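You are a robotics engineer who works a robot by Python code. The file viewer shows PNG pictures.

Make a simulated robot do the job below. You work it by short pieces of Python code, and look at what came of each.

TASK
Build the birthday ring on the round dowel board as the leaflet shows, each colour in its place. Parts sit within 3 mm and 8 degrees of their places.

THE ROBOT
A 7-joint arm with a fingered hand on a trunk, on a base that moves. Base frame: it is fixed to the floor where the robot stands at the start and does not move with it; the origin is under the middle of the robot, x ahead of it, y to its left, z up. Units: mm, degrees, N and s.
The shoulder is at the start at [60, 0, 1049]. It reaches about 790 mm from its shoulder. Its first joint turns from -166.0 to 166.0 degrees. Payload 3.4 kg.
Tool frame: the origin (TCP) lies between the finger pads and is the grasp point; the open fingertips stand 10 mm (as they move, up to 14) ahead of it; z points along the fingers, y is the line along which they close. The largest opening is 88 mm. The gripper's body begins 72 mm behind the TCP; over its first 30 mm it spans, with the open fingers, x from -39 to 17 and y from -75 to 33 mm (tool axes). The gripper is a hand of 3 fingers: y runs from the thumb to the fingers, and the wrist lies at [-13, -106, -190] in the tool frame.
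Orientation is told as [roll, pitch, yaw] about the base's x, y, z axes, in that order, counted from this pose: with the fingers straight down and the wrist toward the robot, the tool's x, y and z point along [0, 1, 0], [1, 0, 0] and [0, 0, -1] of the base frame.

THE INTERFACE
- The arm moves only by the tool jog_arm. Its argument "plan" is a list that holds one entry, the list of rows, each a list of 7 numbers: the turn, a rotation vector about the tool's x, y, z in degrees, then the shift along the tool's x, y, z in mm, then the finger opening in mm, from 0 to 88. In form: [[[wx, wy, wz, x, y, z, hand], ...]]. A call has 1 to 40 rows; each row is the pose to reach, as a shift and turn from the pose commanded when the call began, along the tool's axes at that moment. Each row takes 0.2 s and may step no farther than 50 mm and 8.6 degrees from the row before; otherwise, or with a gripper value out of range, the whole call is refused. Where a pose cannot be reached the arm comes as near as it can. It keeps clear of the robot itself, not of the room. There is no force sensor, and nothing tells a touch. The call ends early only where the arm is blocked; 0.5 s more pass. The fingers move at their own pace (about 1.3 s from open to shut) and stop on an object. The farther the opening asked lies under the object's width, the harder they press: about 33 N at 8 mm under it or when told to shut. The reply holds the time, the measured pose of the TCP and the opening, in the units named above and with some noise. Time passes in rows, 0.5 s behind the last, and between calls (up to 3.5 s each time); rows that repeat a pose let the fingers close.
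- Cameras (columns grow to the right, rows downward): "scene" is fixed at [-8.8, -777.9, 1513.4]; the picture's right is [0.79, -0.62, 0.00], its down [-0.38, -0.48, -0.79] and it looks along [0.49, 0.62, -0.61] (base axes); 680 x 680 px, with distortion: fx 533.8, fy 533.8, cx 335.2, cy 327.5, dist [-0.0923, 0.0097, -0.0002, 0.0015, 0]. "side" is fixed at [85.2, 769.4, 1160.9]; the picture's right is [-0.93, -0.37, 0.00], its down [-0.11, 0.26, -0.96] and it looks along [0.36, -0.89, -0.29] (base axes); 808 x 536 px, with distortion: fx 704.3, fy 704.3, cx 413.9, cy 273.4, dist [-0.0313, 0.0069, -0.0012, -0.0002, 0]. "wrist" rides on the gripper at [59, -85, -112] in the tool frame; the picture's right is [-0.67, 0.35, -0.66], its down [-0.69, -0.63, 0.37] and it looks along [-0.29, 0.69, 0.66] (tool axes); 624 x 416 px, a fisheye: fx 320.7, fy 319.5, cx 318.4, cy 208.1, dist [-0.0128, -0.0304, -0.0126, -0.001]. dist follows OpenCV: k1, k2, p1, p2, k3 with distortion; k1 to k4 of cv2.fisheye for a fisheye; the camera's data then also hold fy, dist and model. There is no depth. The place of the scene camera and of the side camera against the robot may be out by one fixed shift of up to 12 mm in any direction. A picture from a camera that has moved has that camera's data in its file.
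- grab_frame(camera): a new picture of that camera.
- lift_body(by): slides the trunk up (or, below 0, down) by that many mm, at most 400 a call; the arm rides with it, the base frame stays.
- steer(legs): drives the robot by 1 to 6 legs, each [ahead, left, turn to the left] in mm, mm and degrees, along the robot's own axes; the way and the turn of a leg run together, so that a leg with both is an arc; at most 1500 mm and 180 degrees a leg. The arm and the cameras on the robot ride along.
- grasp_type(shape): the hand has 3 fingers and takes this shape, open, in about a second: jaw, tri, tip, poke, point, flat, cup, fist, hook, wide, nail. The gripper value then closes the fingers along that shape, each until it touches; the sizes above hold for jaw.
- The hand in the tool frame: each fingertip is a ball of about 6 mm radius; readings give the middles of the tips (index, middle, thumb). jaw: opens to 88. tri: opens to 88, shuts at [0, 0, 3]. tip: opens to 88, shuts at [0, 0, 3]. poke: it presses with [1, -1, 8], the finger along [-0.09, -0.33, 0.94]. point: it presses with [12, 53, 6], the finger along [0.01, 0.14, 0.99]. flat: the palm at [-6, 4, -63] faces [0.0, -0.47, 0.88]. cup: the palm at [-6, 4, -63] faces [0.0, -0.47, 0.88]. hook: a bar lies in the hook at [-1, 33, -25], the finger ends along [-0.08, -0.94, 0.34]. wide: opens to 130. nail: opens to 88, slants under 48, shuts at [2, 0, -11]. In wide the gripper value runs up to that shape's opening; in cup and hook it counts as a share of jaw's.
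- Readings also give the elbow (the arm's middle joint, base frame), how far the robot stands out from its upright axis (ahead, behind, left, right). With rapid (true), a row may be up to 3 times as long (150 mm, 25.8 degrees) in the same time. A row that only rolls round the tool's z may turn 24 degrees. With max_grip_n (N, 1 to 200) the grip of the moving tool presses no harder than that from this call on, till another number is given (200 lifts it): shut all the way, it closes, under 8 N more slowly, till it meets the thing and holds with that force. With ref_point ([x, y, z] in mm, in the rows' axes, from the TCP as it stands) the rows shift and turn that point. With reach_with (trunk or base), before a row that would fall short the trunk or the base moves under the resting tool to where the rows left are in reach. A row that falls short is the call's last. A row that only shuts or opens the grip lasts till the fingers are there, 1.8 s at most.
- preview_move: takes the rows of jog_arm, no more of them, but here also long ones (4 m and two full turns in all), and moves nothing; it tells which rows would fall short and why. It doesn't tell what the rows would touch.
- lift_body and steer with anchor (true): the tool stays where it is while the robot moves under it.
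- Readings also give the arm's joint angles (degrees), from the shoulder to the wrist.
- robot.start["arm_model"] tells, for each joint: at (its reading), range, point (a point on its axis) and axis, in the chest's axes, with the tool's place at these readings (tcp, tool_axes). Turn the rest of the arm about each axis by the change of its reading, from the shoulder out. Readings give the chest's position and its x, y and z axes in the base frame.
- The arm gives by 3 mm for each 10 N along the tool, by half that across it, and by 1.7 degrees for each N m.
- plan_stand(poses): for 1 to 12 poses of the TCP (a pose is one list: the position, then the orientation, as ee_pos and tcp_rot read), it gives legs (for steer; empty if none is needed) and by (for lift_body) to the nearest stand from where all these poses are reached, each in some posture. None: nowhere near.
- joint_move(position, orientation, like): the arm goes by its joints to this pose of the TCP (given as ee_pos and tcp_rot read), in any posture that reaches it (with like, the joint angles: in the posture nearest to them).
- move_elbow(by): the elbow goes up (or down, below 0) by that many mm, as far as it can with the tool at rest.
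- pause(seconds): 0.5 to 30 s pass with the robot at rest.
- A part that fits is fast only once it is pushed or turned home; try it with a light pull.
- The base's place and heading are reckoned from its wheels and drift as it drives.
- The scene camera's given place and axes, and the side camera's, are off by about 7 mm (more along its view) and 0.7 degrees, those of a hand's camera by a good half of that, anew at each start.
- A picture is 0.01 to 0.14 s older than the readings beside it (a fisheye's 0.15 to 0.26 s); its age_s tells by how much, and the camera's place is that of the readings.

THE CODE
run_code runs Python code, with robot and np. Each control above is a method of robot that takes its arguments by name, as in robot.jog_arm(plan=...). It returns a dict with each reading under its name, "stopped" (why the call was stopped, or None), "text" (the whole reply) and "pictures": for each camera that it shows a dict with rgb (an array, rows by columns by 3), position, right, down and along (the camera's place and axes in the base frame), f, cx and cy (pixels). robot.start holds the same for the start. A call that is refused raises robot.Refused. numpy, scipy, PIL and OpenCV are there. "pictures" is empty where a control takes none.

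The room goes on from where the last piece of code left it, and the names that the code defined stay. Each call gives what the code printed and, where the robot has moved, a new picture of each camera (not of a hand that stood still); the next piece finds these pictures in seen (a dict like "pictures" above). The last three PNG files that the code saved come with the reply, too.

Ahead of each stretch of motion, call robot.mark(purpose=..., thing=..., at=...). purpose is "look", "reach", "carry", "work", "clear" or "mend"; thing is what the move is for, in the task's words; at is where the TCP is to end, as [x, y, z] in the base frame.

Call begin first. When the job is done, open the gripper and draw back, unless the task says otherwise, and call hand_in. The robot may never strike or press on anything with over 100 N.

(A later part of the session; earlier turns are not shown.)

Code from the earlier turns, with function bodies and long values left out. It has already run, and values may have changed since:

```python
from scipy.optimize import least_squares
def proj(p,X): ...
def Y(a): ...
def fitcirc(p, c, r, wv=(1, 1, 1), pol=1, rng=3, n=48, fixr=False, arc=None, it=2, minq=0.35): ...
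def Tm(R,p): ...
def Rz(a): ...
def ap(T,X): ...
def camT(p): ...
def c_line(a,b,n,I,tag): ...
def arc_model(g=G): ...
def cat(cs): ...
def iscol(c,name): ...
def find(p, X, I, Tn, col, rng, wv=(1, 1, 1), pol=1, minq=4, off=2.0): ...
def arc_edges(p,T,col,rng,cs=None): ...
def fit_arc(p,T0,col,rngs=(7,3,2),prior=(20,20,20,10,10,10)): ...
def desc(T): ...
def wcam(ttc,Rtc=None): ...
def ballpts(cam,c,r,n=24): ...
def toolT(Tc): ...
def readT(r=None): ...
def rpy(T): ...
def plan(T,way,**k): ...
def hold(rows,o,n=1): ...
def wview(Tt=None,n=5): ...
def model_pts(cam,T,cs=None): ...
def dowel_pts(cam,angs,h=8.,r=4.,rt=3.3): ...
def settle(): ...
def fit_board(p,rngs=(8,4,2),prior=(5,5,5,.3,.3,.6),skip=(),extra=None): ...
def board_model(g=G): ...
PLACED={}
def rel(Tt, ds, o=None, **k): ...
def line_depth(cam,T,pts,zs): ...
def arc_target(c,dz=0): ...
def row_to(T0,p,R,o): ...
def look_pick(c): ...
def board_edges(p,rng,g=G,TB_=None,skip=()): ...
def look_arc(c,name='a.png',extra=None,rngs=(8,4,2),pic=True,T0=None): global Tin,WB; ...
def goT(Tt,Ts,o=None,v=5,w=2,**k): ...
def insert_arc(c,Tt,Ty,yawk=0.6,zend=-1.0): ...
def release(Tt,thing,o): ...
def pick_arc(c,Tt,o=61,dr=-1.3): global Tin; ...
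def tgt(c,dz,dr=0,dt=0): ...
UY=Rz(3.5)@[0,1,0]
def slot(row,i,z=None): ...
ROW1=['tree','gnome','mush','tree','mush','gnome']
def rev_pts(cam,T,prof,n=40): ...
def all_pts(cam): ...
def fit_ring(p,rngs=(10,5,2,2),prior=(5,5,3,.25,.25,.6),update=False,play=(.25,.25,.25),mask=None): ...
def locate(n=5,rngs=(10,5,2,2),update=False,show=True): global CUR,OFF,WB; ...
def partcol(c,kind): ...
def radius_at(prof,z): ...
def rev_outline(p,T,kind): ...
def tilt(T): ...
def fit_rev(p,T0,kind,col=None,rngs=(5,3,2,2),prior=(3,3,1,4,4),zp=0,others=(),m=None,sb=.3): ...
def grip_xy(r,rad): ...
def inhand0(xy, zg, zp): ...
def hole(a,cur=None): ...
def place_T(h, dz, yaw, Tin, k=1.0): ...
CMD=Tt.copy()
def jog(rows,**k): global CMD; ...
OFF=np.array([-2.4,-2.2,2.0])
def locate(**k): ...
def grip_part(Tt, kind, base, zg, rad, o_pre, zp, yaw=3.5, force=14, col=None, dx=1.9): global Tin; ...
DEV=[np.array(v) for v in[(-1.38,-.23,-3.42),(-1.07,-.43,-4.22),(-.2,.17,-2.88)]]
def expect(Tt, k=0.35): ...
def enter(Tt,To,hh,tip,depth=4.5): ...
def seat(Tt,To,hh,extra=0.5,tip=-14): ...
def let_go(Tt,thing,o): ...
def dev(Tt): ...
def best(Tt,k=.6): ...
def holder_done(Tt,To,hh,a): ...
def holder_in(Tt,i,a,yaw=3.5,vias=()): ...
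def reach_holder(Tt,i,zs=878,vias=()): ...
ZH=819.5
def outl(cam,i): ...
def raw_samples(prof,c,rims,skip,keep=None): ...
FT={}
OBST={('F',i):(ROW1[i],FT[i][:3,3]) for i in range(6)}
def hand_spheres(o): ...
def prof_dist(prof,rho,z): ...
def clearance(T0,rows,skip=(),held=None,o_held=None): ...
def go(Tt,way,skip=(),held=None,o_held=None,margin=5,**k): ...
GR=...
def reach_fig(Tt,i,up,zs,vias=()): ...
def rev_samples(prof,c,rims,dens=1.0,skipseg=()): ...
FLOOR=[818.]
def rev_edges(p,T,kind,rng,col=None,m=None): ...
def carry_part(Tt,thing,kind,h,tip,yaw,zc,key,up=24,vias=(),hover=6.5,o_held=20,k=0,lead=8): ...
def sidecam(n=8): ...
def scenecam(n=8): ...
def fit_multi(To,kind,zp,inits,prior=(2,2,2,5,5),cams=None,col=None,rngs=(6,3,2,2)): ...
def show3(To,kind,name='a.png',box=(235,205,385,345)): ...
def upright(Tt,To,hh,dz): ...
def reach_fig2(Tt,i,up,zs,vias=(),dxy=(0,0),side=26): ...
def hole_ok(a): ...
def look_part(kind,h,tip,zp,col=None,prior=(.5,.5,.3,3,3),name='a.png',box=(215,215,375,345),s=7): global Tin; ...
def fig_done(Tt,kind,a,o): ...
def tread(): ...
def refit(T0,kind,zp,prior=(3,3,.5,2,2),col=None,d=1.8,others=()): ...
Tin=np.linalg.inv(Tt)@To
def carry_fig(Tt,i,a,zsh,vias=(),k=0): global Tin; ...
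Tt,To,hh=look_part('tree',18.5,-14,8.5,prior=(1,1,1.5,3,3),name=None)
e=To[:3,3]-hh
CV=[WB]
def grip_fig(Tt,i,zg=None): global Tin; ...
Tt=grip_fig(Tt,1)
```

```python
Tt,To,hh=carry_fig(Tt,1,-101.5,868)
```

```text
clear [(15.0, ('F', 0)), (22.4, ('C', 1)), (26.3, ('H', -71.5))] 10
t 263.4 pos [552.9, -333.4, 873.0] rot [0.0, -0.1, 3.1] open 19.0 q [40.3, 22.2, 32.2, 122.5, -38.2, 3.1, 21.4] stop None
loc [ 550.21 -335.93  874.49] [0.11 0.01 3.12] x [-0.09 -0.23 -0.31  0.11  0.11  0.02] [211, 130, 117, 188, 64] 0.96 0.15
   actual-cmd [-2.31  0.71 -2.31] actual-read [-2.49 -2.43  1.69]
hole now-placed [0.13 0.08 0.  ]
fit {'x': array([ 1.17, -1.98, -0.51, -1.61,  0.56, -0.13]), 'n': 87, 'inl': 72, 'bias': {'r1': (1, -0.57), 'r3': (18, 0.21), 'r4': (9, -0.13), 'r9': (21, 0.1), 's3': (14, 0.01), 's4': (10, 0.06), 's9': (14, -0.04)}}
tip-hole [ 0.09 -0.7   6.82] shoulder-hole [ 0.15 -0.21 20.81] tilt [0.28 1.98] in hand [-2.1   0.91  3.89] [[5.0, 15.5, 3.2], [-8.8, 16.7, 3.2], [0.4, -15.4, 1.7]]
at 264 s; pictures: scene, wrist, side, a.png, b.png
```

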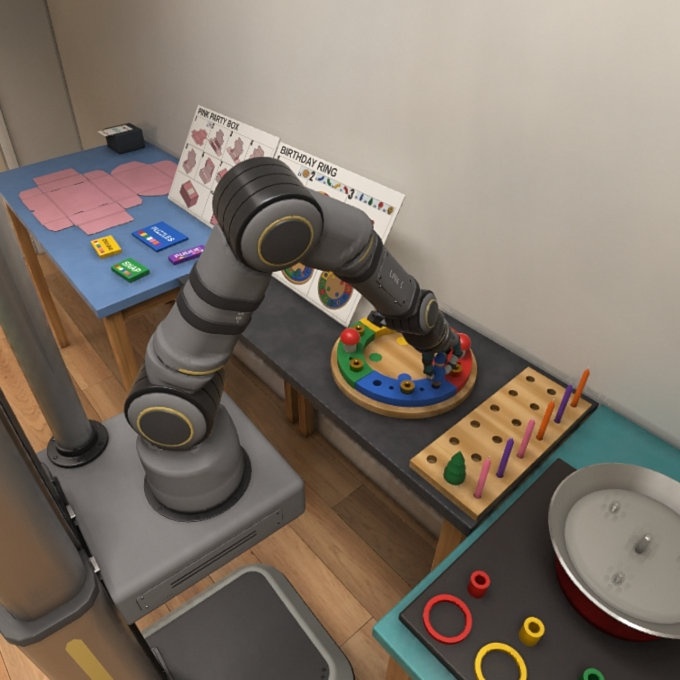

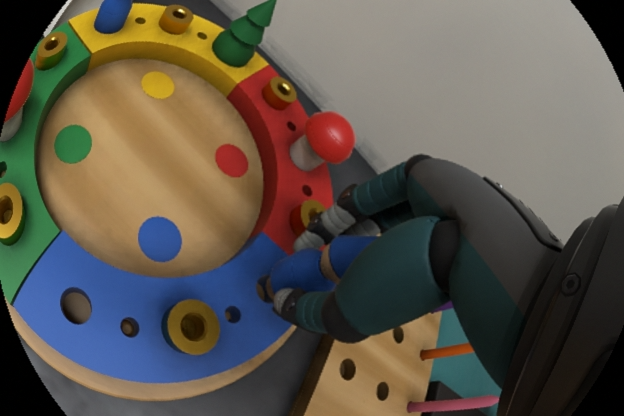

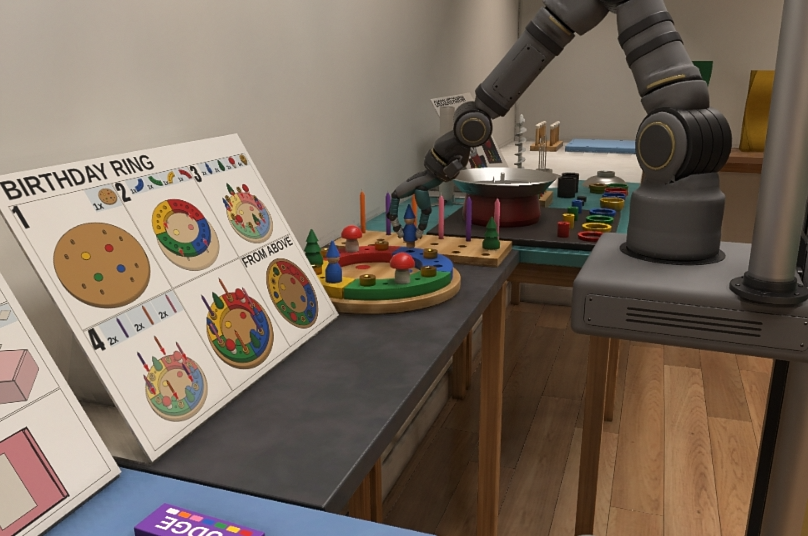

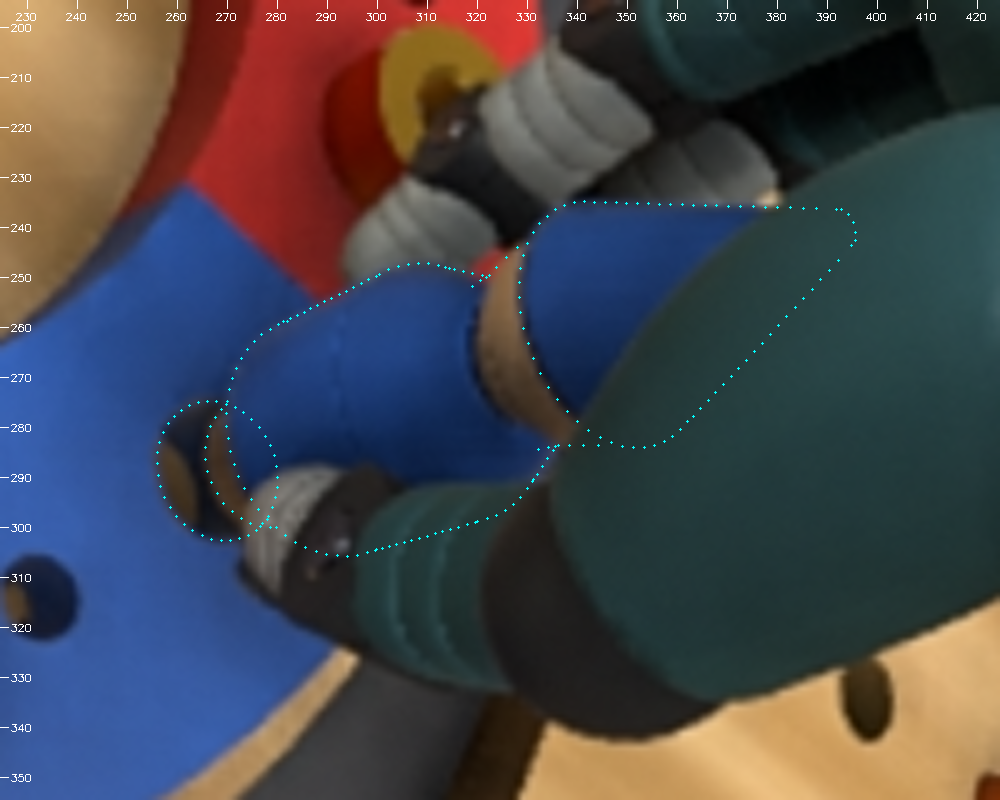

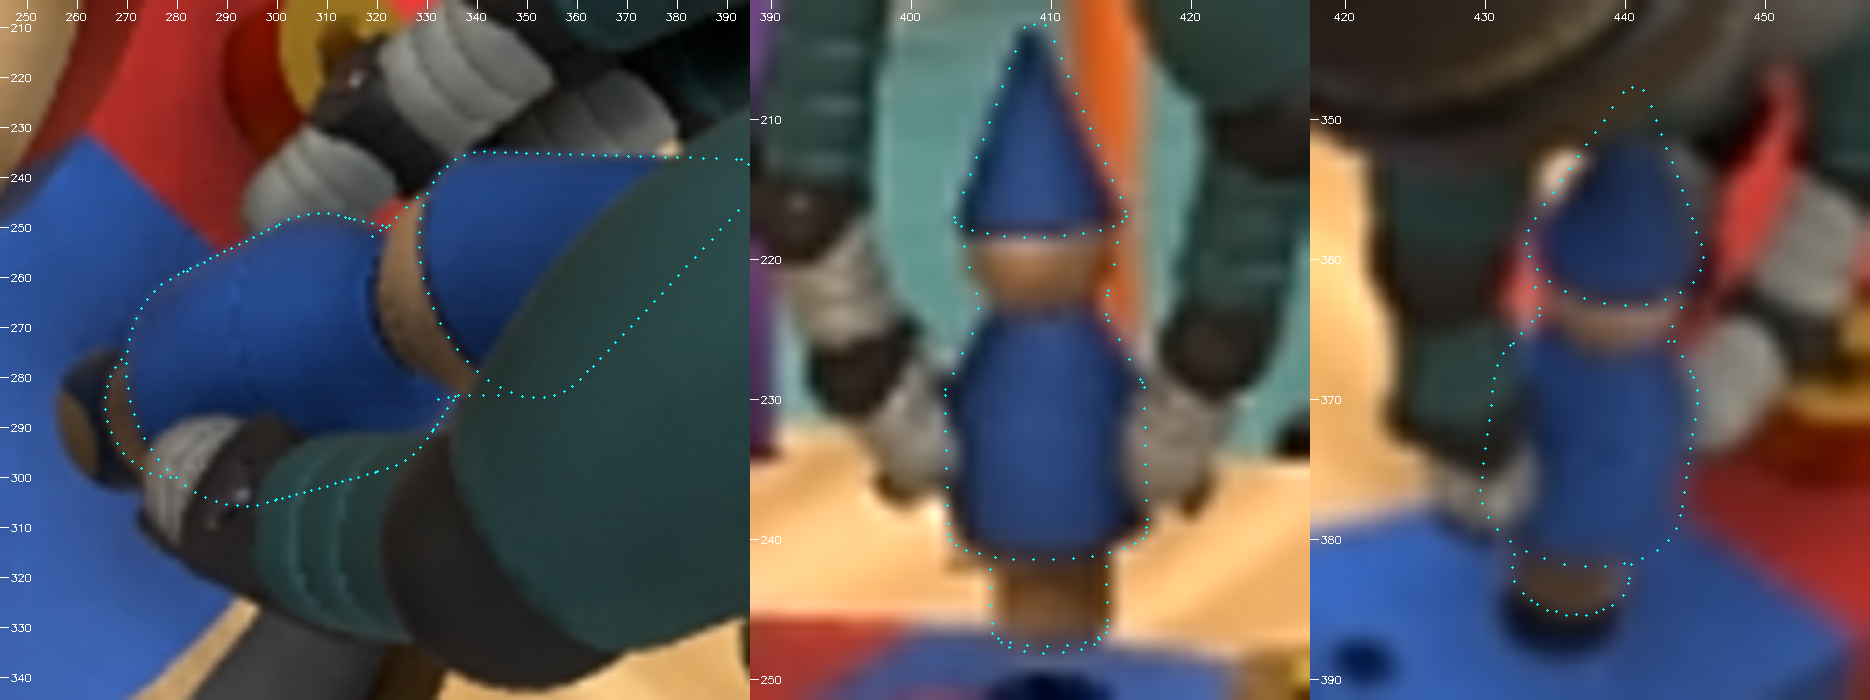

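```python
def set_fig(Tt,To,hh,kind,a,o,extra=.3):
    zp=GR[kind]['zp']; Tin0=Tin.copy()
    enter(Tt,To,hh,-14,depth=5)
    Tt,To,hh=look_part(kind,a,-14,zp,prior=(1,1,1,3,3),name=None); dev(Tt)
    e=ap(To,[0,0,-14])[0]-hh
    if not(e[2]<-2.5 and np.hypot(*e[:2])<1.6 and np.hypot(*tilt(To))<4):
        show3(To,kind,'b.png',box=(245,205,395,345)); print('CHECK'); return Tt,To,hh,False
    seat(Tt,To,hh,extra=extra); settle()
    Tt,To,hh=look_part(kind,a,-14,zp,prior=(1,1,1.5,3,3),name=None); e=To[:3,3]-hh
    if not(abs(e[2])<2.5 and np.hypot(*e[:2])<1.6):
        show3(To,kind,'b.png',box=(245,205,395,345)); print('CHECK2'); return Tt,To,hh,False
    Tt=fig_done(Tt,kind,a,o); return Tt,To,hh,True
Tt,To,hh,ok=set_fig(Tt,To,hh,'gnome',-101.5,42)
```

```text
t 265.2 pos [551.9, -333.1, 860.7] rot [0.0, 0.0, 3.1] open 18.9 q [34.6, 23.2, 26.0, 122.6, -38.4, 0.5, 22.3] stop None
loc [ 550.03 -335.88  862.24] [ 0.09 -0.03  3.1 ] x [ 0.53 -0.58 -0.56  0.09 -0.02 -0.  ] [212, 107, 115, 173, 60] 0.96 0.15
   actual-cmd [-2.23  0.04 -3.04] actual-read [-1.87 -2.78  1.44]
hole now-placed [-0.39 -0.31  0.  ]
fit {'x': array([ 0.06,  0.05,  0.05,  0.24, -0.21, -0.02]), 'n': 85, 'inl': 68, 'bias': {'r3': (18, -0.01), 'r4': (9, -0.07), 'r9': (21, 0.02), 's3': (14, 0.11), 's4': (10, -0.45), 's9': (13, -0.01)}}
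tip-hole [ 0.58 -0.11 -5.38] shoulder-hole [0.59 0.32 8.61] tilt [0.03 1.76] in hand [-2.06  0.97  3.84]
t 266.9 pos [551.0, -333.2, 852.0] rot [0.0, -0.1, 3.1] open 18.9 q [30.7, 23.9, 21.6, 122.9, -38.0, -1.6, 22.4] stop None
loc [ 548.87 -336.2   853.4 ] [ 0.11 -0.13  3.14] x [ 0.27 -0.8  -0.6   0.11 -0.03  0.04] [206, 82, 118, 166, 56] 0.95 0.16
   actual-cmd [-2.93 -0.17 -3.04] actual-read [-2.13 -3.    1.4 ]
hole now-placed [-1.09 -0.88  0.  ]
fit {'x': array([-0.22,  0.01,  0.21,  0.25, -0.37, -0.11]), 'n': 84, 'inl': 72, 'bias': {'r3': (18, -0.01), 'r4': (9, -0.02), 'r9': (21, 0.02), 's3': (14, 0.15), 's4': (9, -0.2), 's9': (13, -0.0)}}
tip-hole [ -0.98  -0.61 -14.02] shoulder-hole [-1.08 -0.25 -0.02] tilt [-0.44  1.49] in hand [-2.03  0.75  3.62]
t 268.8 pos [550.7, -333.2, 851.9] rot [0.0, 0.0, 3.1] open 39.9 q [30.7, 23.9, 21.6, 122.9, -38.0, -1.5, 22.4] stop None
loc [ 548.51 -336.24  853.27] [ 0.09 -0.08  3.11] x [ 0.21 -0.84 -0.63  0.09 -0.08  0.01] [204, 81, 117, 158, 57] 0.96 0.15
   actual-cmd [-3.29 -0.21 -3.17] actual-read [-2.19 -3.04  1.37]
seated [-0.84 -0.55 -1.45] [-0.42 -0.72] 85 66
at 269 s; pictures: scene, wrist, side, c.png
```

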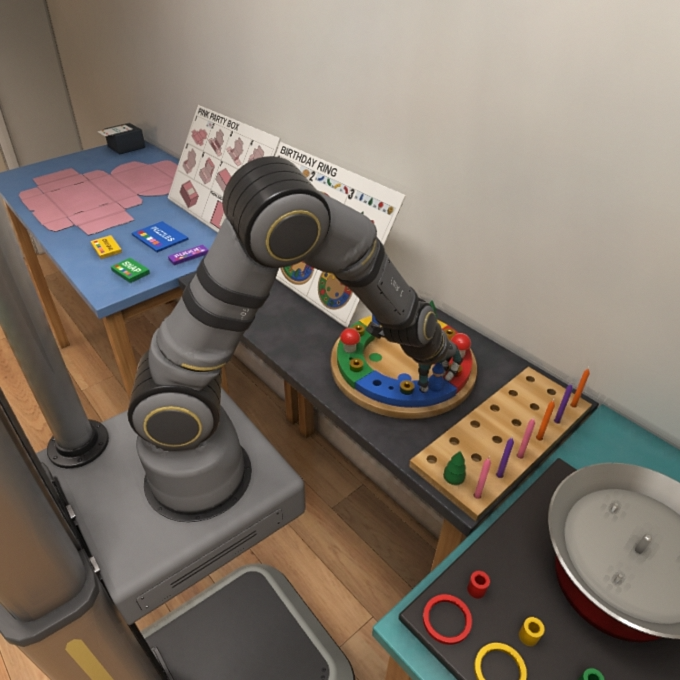

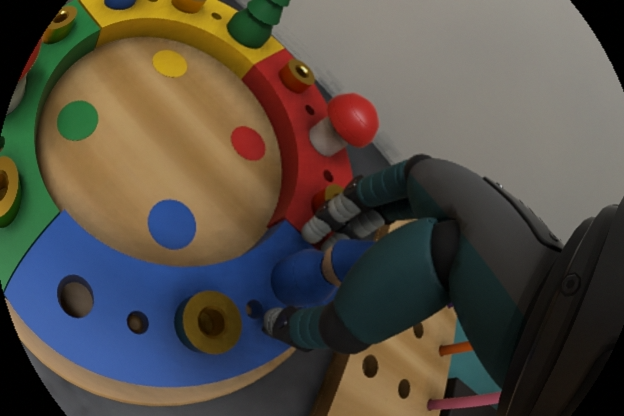

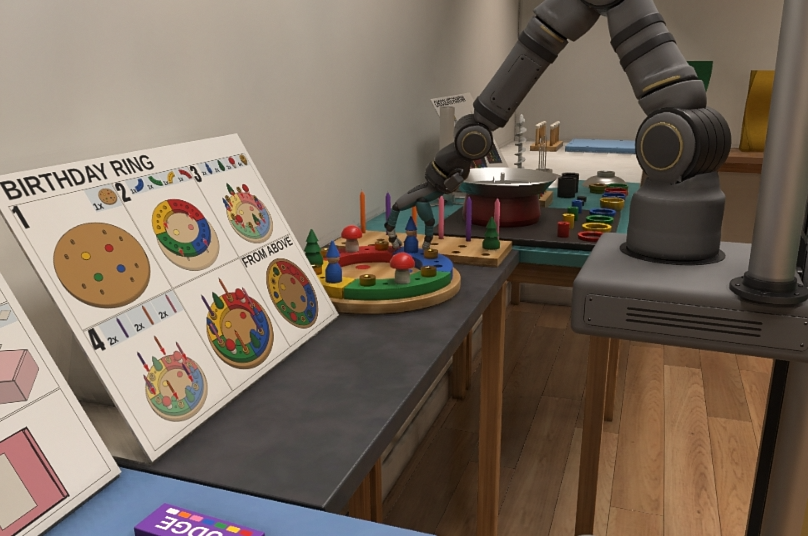

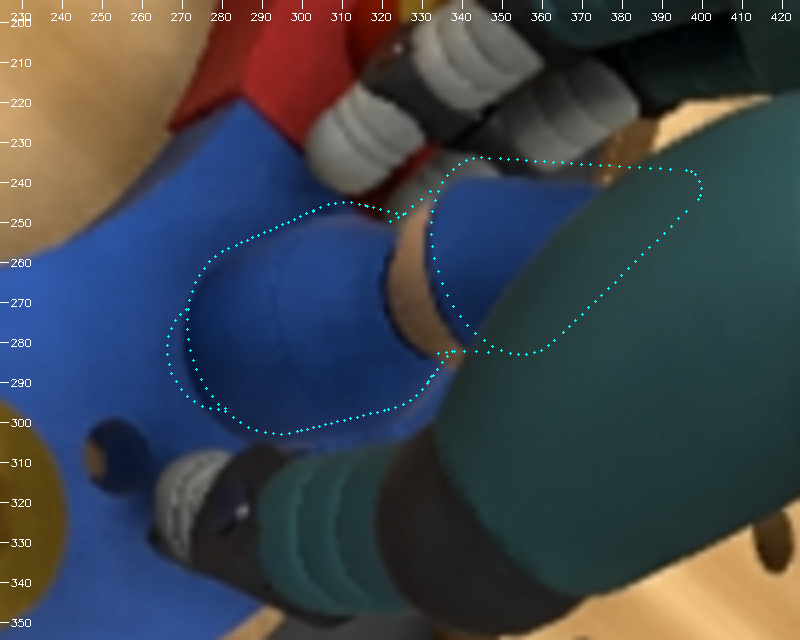

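```python
print({c:(CUR[c][:2,3]-PLACED[c][:2,3],np.degrees(np.arctan2(CUR[c][1,0],CUR[c][0,0])),np.degrees(np.arctan2(PLACED[c][1,0],PLACED[c][0,0]))) for c in CUR})
PLACED['blue']=CUR['blue'].copy(); OBST[('P',-101.5)]=('gnome',hole(-101.5))
Tt=reach_fig2(Tt,0,34,906,vias=[(532,-376,908)],side=16); CV.append(WB)
```

```text
{'yellow': (array([-0.29, -0.14]), np.float64(48.0003108280083), np.float64(48.33324054452586)), 'red': (array([0.02, 0.01]), np.float64(-41.34665367295034), np.float64(-41.46948057541051)), 'blue': (array([ 1.75, -1.42]), np.float64(-132.49511187322827), np.float64(-130.8940001355655)), 'green': (array([0.14, 0.55]), np.float64(140.43849815681196), np.float64(137.51958425257203))}
   clear [(7.9, ('P', -101.5)), (8.2, ('F', 0)), (8.8, ('H', -71.5))] 12
t 271.6 pos [447.1, -479.3, 846.3] rot [0.0, -0.1, 3.6] open 45.6 q [103.5, 39.6, 65.4, 130.2, -42.5, 8.7, -13.9] stop None
loc [ 444.03 -482.5   849.83] [-0.18 -0.11  3.53] x [-0.57 -1.3   1.53 -0.18 -0.02 -0.07] [73, 0, 45, 118, 0] 0.92 0.1
   actual-cmd [-3.    0.97 -4.48] actual-read [-2.97 -3.5   3.53]
{'x': array([-0.49, -0.71,  0.01,  0.32, -0.48, -0.19]), 'n': 148, 'inl': 120, 'bias': {'r3': (30, -0.01), 'r4': (8, 0.11), 'r6': (44, -0.1), 'r8': (27, -0.15), 's3': (8, 0.53), 's4': (2, 1.12), 's6': (10, 0.14), 's8': (19, 0.08)}}
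at 272 s; pictures: scene, wrist, side, a.png
```

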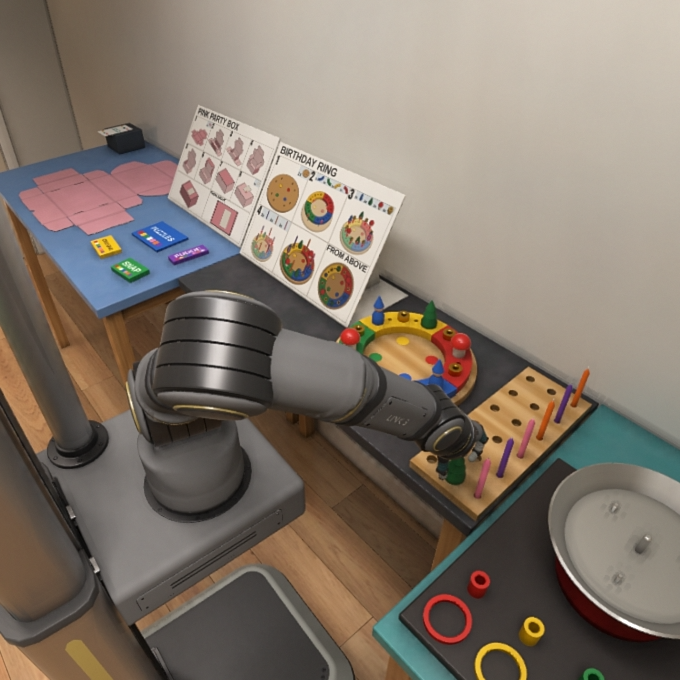

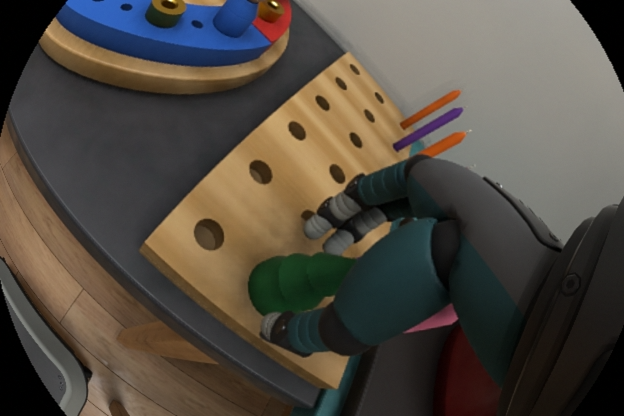

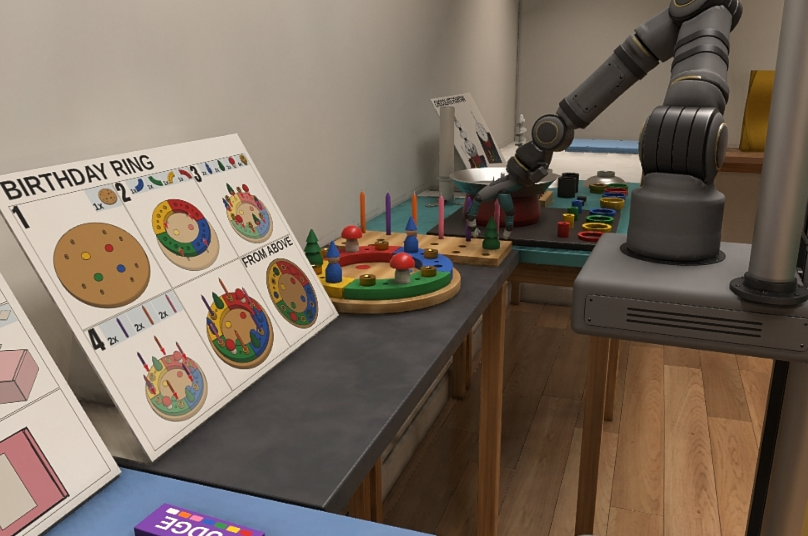

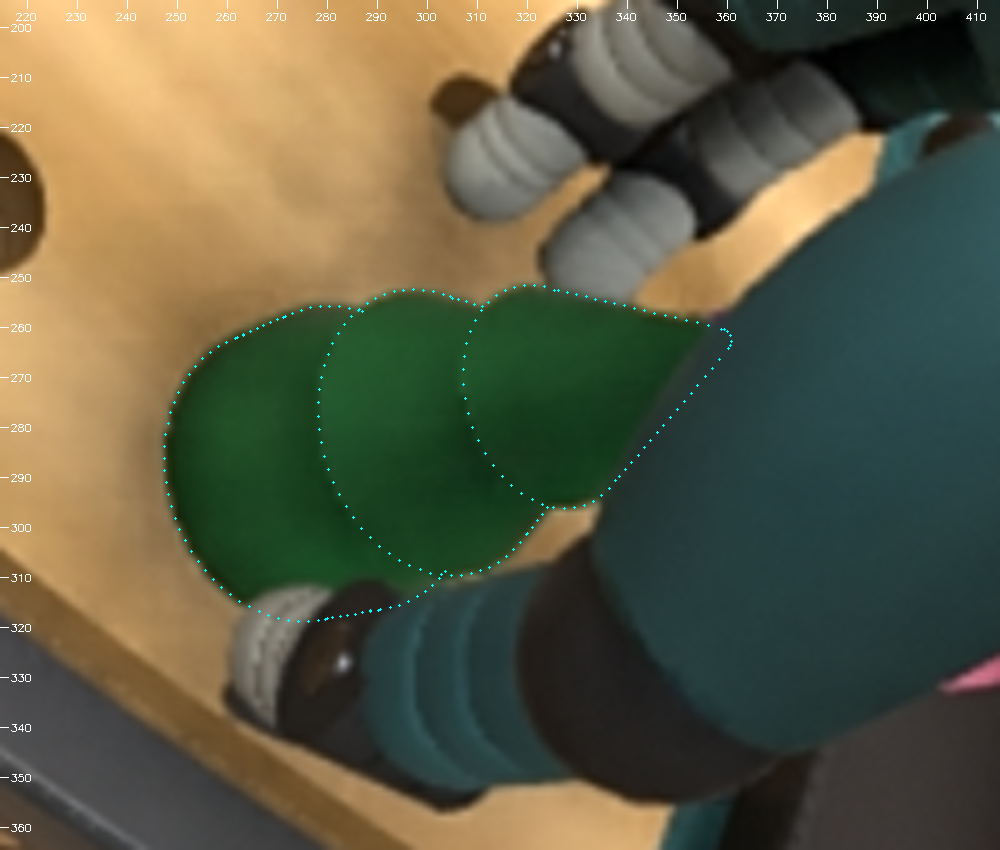

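```python
T,info=fit_rev(WB,FT[0],'tree',prior=(3,3,3,1,1),rngs=(3,2,2)); print(info['x'])
Tt=grip_fig(Tt,0,zg=11.3+float(np.clip(info['x'][2]*.6,-.6,1))); CV.append(WB)
```

```text
[-0.22  0.19  0.48 -0.01 -0.19 -0.14]
   clear [(21.0, ('C', 0)), (28.0, ('C', 1)), (71.7, ('C', 2))]
t 274.6 pos [444.6, -482.5, 828.2] rot [0.0, -0.1, 3.6] open 26.0 q [99.1, 40.4, 59.3, 129.9, -43.9, 5.2, -13.8] stop None
loc [ 455.94 -491.47  831.03] [-0.1  -0.02  6.69] x [13.74 -6.77  0.83 -0.11  0.07  3.09] [71, 0, 34, 61, 0] 0.88 0.13
   actual-cmd [ 9.84 -7.01 -4.05] actual-read [11.34 -8.97  2.83]
grip [[4.9, 19.3, 3.8], [-10.3, 19.1, 2.8], [0.2, -20.6, 2.5]] {'x': array([-1.39,  1.8 ,  0.19,  1.95,  0.15, -0.16]), 'n': 60, 'inl': 34, 'bias': {'r6': (20, 0.09), 'r8': (28, 0.09), 's6': (8, 0.17), 's8': (4, 0.0)}} in hand [ 11.29 -14.23   2.81] vs base [-3.22  3.89  0.2 ] tilt [ 0.29 -2.34]
at 275 s; pictures: scene, wrist, side, a.png
```

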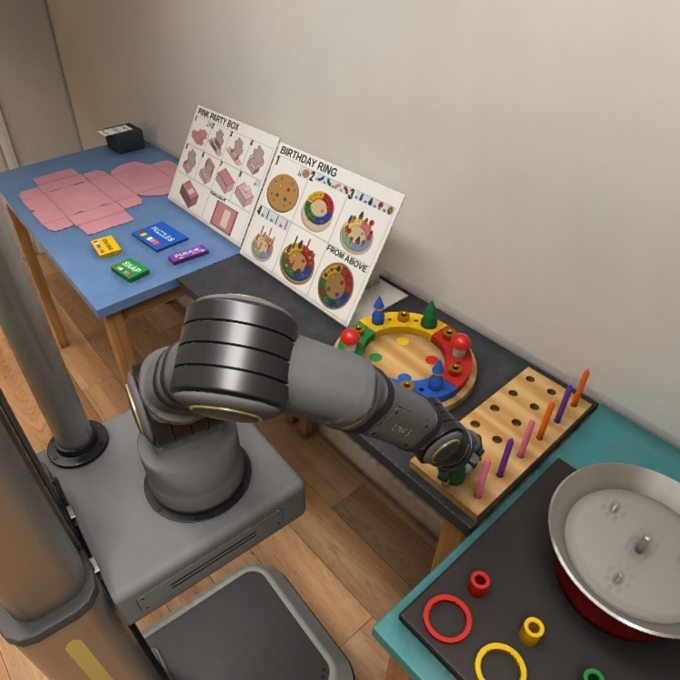

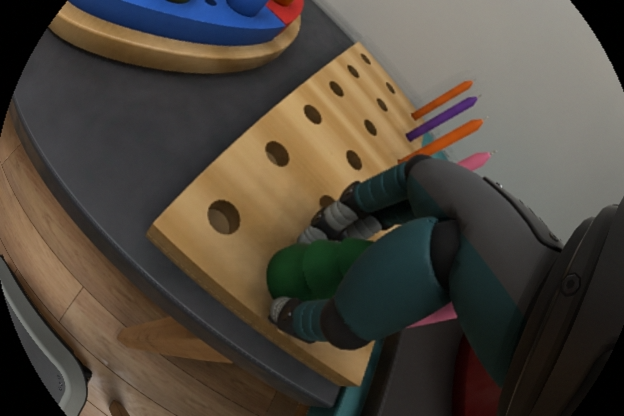

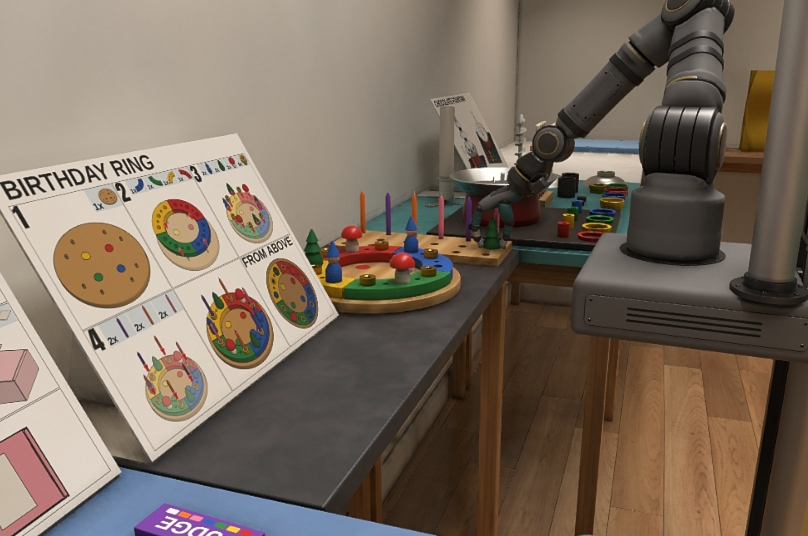

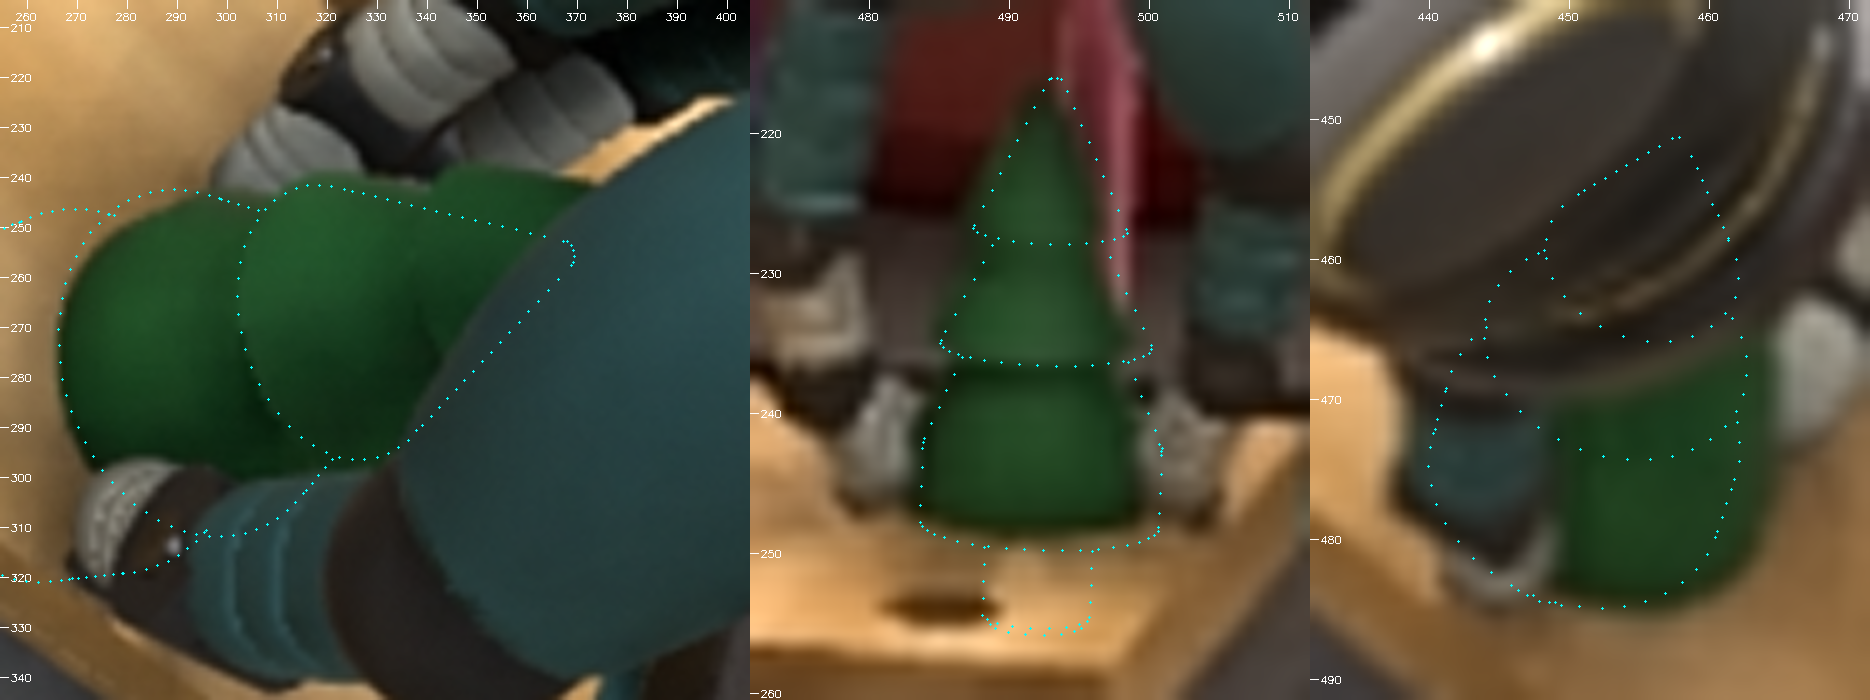

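```python
DEV.pop(); CV.pop()
def shiftcam(w,d):
    q=dict(w); q['position']=np.array(w['position'])+d; return q
def stand_fit(w,slots,show=True):
    d=np.zeros(3)
    for it in range(2):
        q=shiftcam(w,d); U=[]; S=[]
        for s in slots:
            c=np.r_[slot(*s)[:2],818]; px=proj(q,c)[0]
            if not(20<px[0]<604 and 15<px[1]<400): continue
            f=fitcirc(q,c,8.2,rng=6 if it==0 else 3,it=3)
            if f is None or f[3]<.6 or abs(f[1]-8.2)>.9: continue
            U.append(proj(q,f[0])[0]); S.append(c)
        U=np.array(U); S=np.array(S)
        if len(U)<3: return None
        s=least_squares(lambda x:np.r_[(proj(shiftcam(w,x),S)-U).ravel()/.4,x/3],d,loss='soft_l1'); d=s.x
    if show: print('   stand fit',d,len(U),np.abs(s.fun[:-3]*.4).mean())
    return d
def locate_stand(n=5):
    global WB
    w=wview(Tm(np.eye(3),OFF)@readT(),n); d=stand_fit(w,[(r_,i) for r_ in(0,1) for i in range(6) if not(r_==1 and ('F',i) in OBST)])
    WB=shiftcam(w,d) if d is not None else w; Tt=toolT(camT(WB))
    print('loc(stand)',Tt[:3,3],rpy(Tt),'actual-cmd',Tt[:3,3]-CMD[:3,3]); return Tt
Tt=locate_stand(); dev(Tt); CV.append(WB)
To,info=refit(FT[0],'tree',8.5); Tin=np.linalg.inv(Tt)@To
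print(info,'in hand',ap(Tin,[0,0,8.5])[0],'vs base',To[:3,3]-FT[0][:3,3],'tilt',tilt(To))
show3(To,'tree','a.png',box=(255,205,405,345))
```

```text
   stand fit [ 1.24 -0.07  0.05] 10 0.2087853510117398
loc(stand) [ 443.44 -484.77  830.25] [ 0.  -0.1  3.6] actual-cmd [-2.66 -0.3  -4.83]
{'x': array([ 1.56,  1.35,  0.03,  0.88, -1.39, -0.04]), 'n': 95, 'inl': 82, 'bias': {'r3': (25, -0.1), 'r4': (4, 0.21), 'r6': (32, -0.08), 'r8': (13, -0.17), 's3': (8, 0.34), 's4': (1, -0.09), 's6': (4, 0.7), 's8': (8, -0.01)}} in hand [-1.21 -0.07  2.21] vs base [-0.03 -0.32  0.03] tilt [-1.24 -1.27]
at 275 s; pictures: a.png
```

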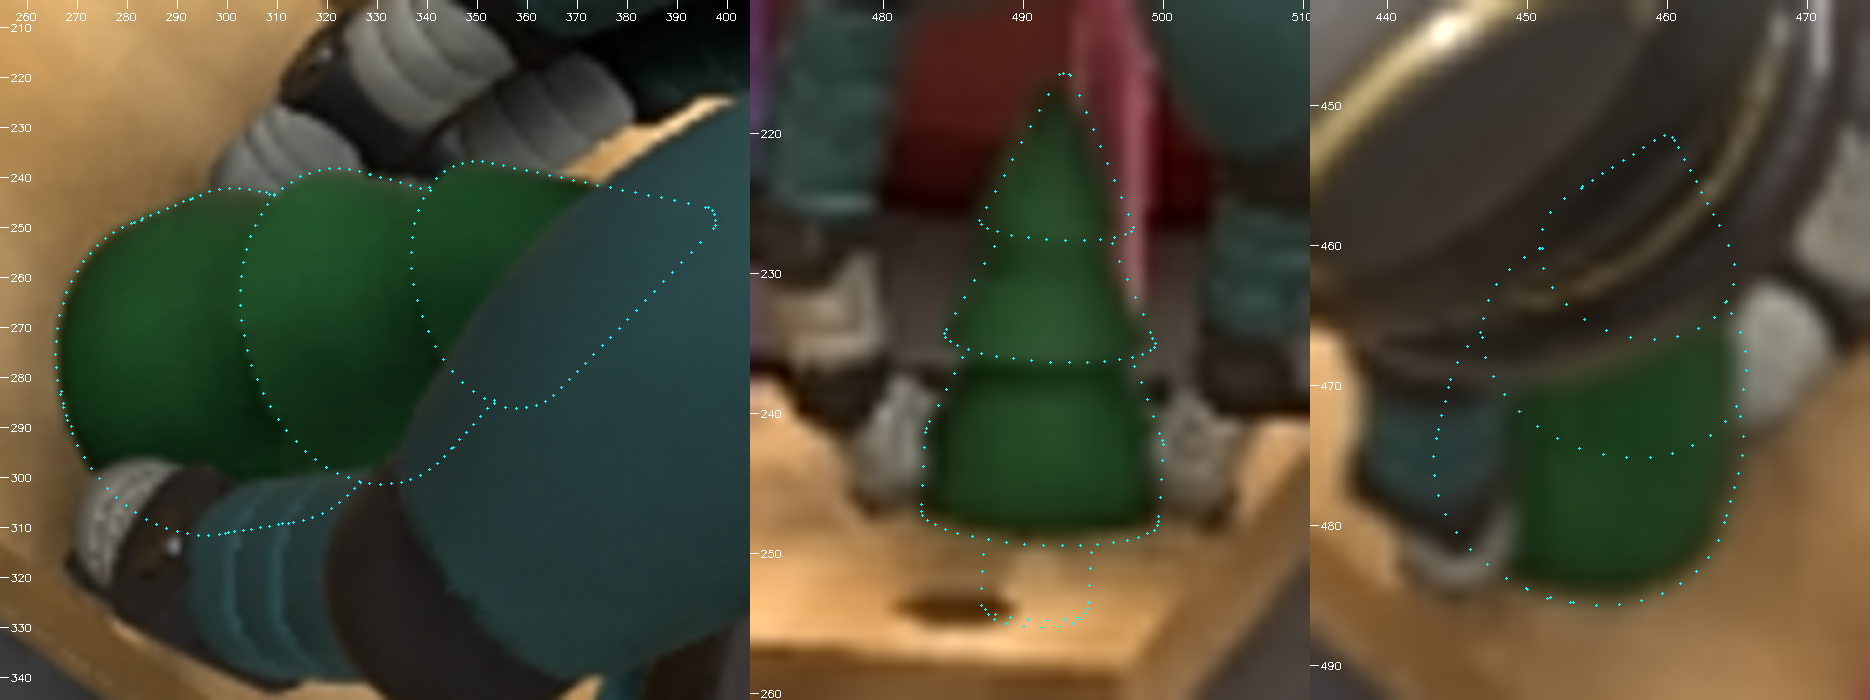

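```python
Tt,To,hh=carry_fig(Tt,0,-161.5,872,vias=[(472,-335,874,3.5)])
```

```text
clear [(13.3, ('H', -131.5)), (20.5, ('C', 0)), (26.6, ('H', 168.5))] 12
t 277.6 pos [476.6, -266.2, 868.0] rot [0.2, 0.1, 3.5] open 25.7 q [16.2, 6.7, 17.5, 141.7, 6.1, -5.1, -8.4] stop None
loc [ 473.   -268.17  870.31] [0.09 0.02 3.54] x [-1.1   0.23  0.21 -0.01  0.02  0.04] [229, 128, 80, 48, 111] 0.89 0.14
   actual-cmd [-1.46 -1.19 -3.49] actual-read [-3.5  -1.97  2.21]
hole now-placed [0.03 0.15 0.  ]
fit {'x': array([ 0.02, -0.6 , -0.72, -1.53,  0.41, -0.06]), 'n': 108, 'inl': 77, 'bias': {'r1': (2, 1.05), 'r3': (25, -0.08), 'r4': (5, 0.05), 'r6': (34, -0.07), 'r8': (17, -0.03), 's3': (8, 0.39), 's4': (2, -0.18), 's6': (6, 0.23), 's8': (9, -0.05)}}
tip-hole [ 0.9  -2.09  6.08] shoulder-hole [ 0.73 -2.05 20.08] tilt [-0.72  0.18] in hand [-1.8  -0.09  2.93] [[4.9, 19.3, 3.8], [-10.3, 19.1, 2.8], [0.2, -20.6, 2.5]]
at 278 s; pictures: scene, wrist, side, a.png, b.png
```

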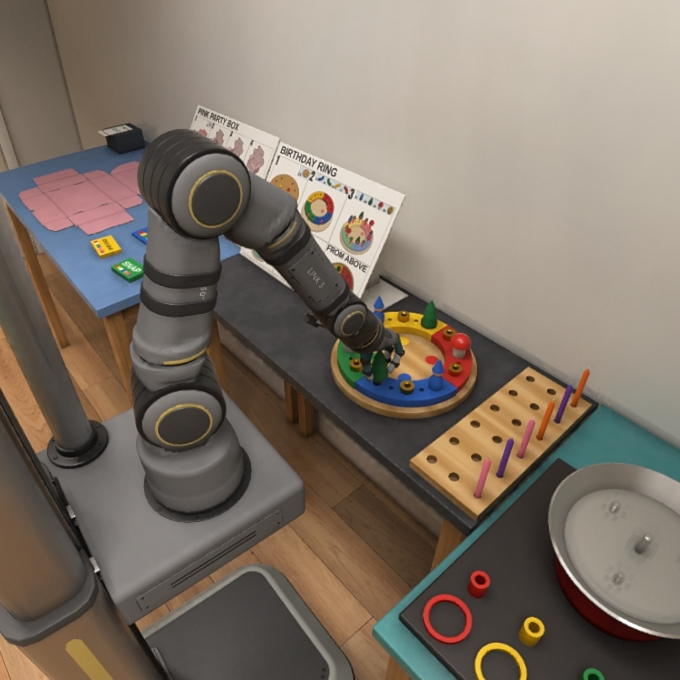

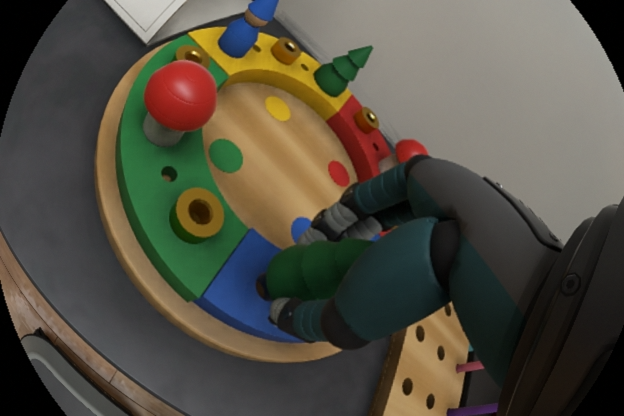

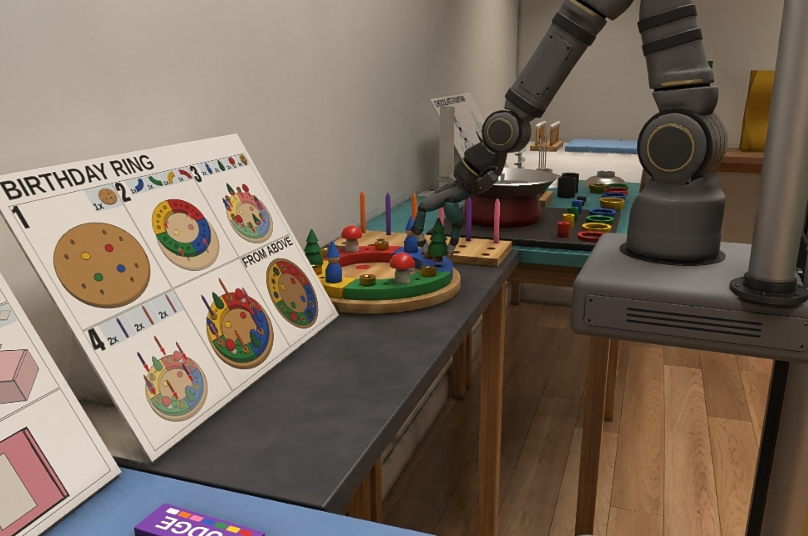

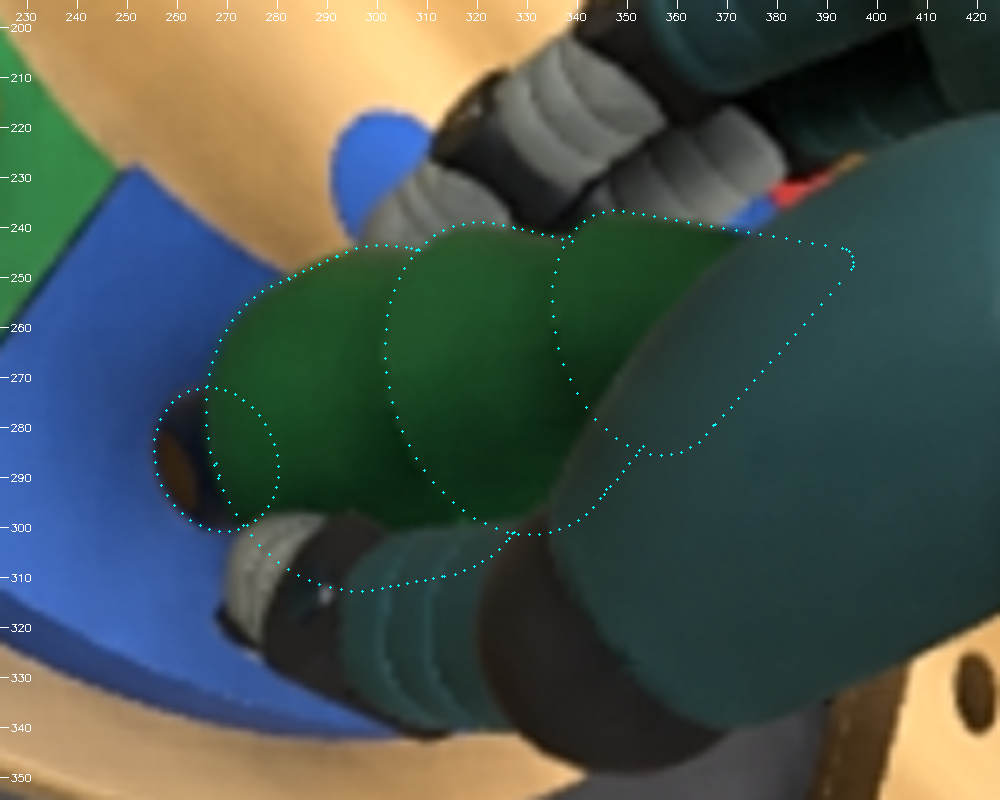

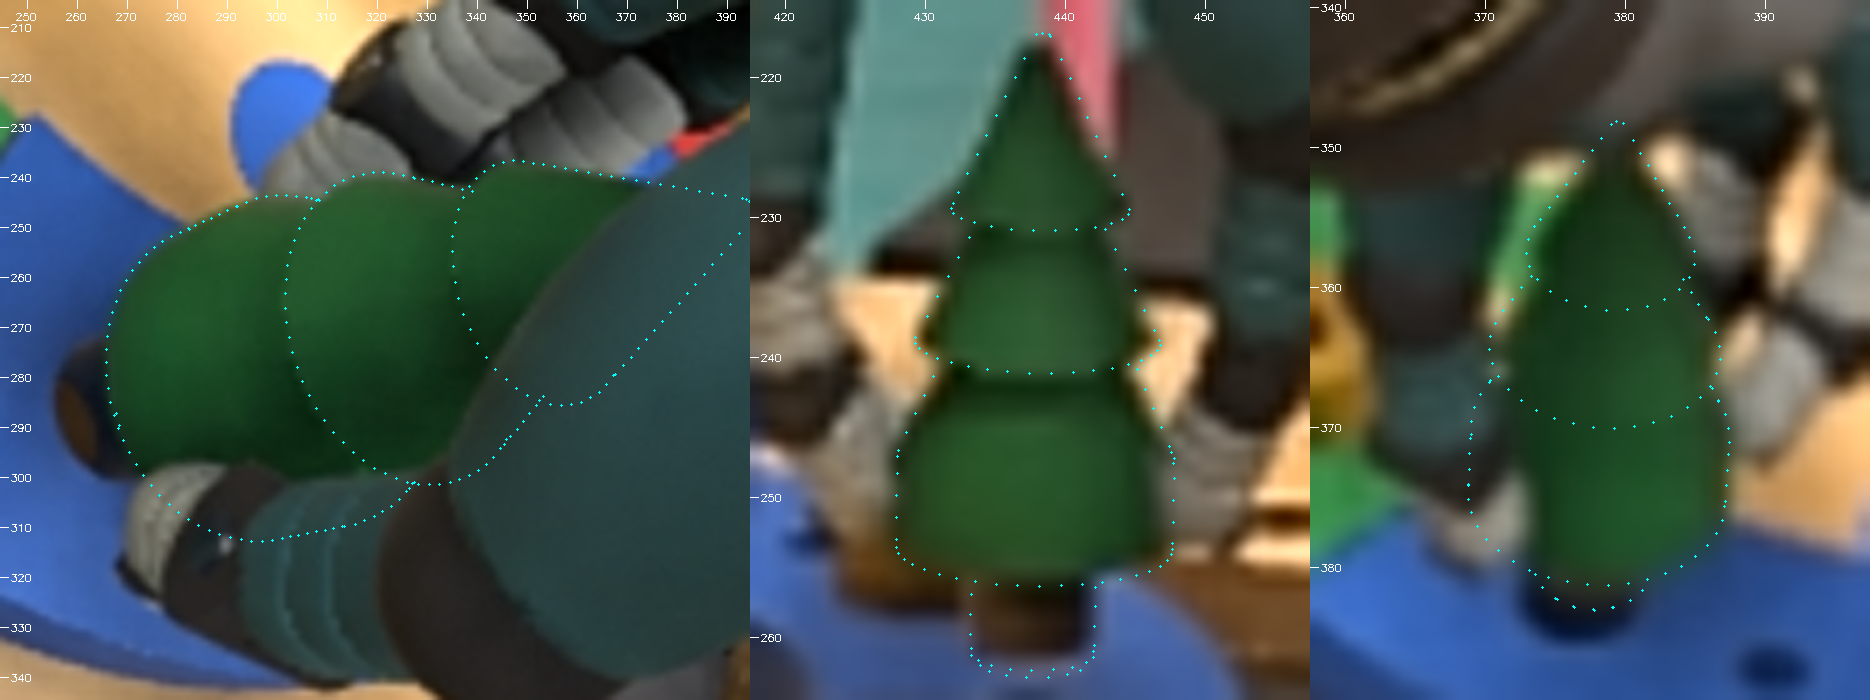

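```python
To,info=fit_rev(WB,Tt@Tm(Tin[:3,:3],Tin[:3,3]+[.3,0,-.5]),'tree',zp=8.5,prior=(1,1,.3,3,3)); Tin=np.linalg.inv(Tt)@To; print(ap(To,[0,0,-14])[0]-hh,tilt(To),info['inl'])
Tt,To,hh,ok=set_fig(Tt,To,hh,'tree',-161.5,48,extra=0)
```

```text
[ 0.55 -2.01  6.56] [-0.95  0.34] 73
t 279.5 pos [474.3, -262.0, 859.9] rot [0.1, -0.2, 3.6] open 25.4 q [13.0, 8.7, 15.1, 142.1, 8.8, -7.7, -10.7] stop None
loc [ 471.33 -264.91  858.5 ] [0.04 0.01 3.55] x [ 0.83  0.09  0.3  -0.06  0.01 -0.15] [212, 131, 79, 27, 103] 0.88 0.15
   actual-cmd [-2.72  0.51 -3.78] actual-read [-1.57 -2.11  2.3 ]
hole now-placed [-1.93  4.15  0.  ]
fit {'x': array([-0.08, -0.26,  0.33,  0.2 , -0.04, -0.05]), 'n': 96, 'inl': 78, 'bias': {'r3': (25, -0.04), 'r4': (3, 0.16), 'r6': (34, -0.04), 'r8': (12, -0.09), 's3': (8, 0.15), 's4': (2, 0.14), 's6': (4, 0.85), 's8': (8, -0.0)}}
tip-hole [-1.14  1.21 -4.93] shoulder-hole [-1.38  1.26  9.07] tilt [-1.    0.19] in hand [-1.88 -0.62  2.13]
CHECK
at 280 s; pictures: scene, wrist, side, b.png
```

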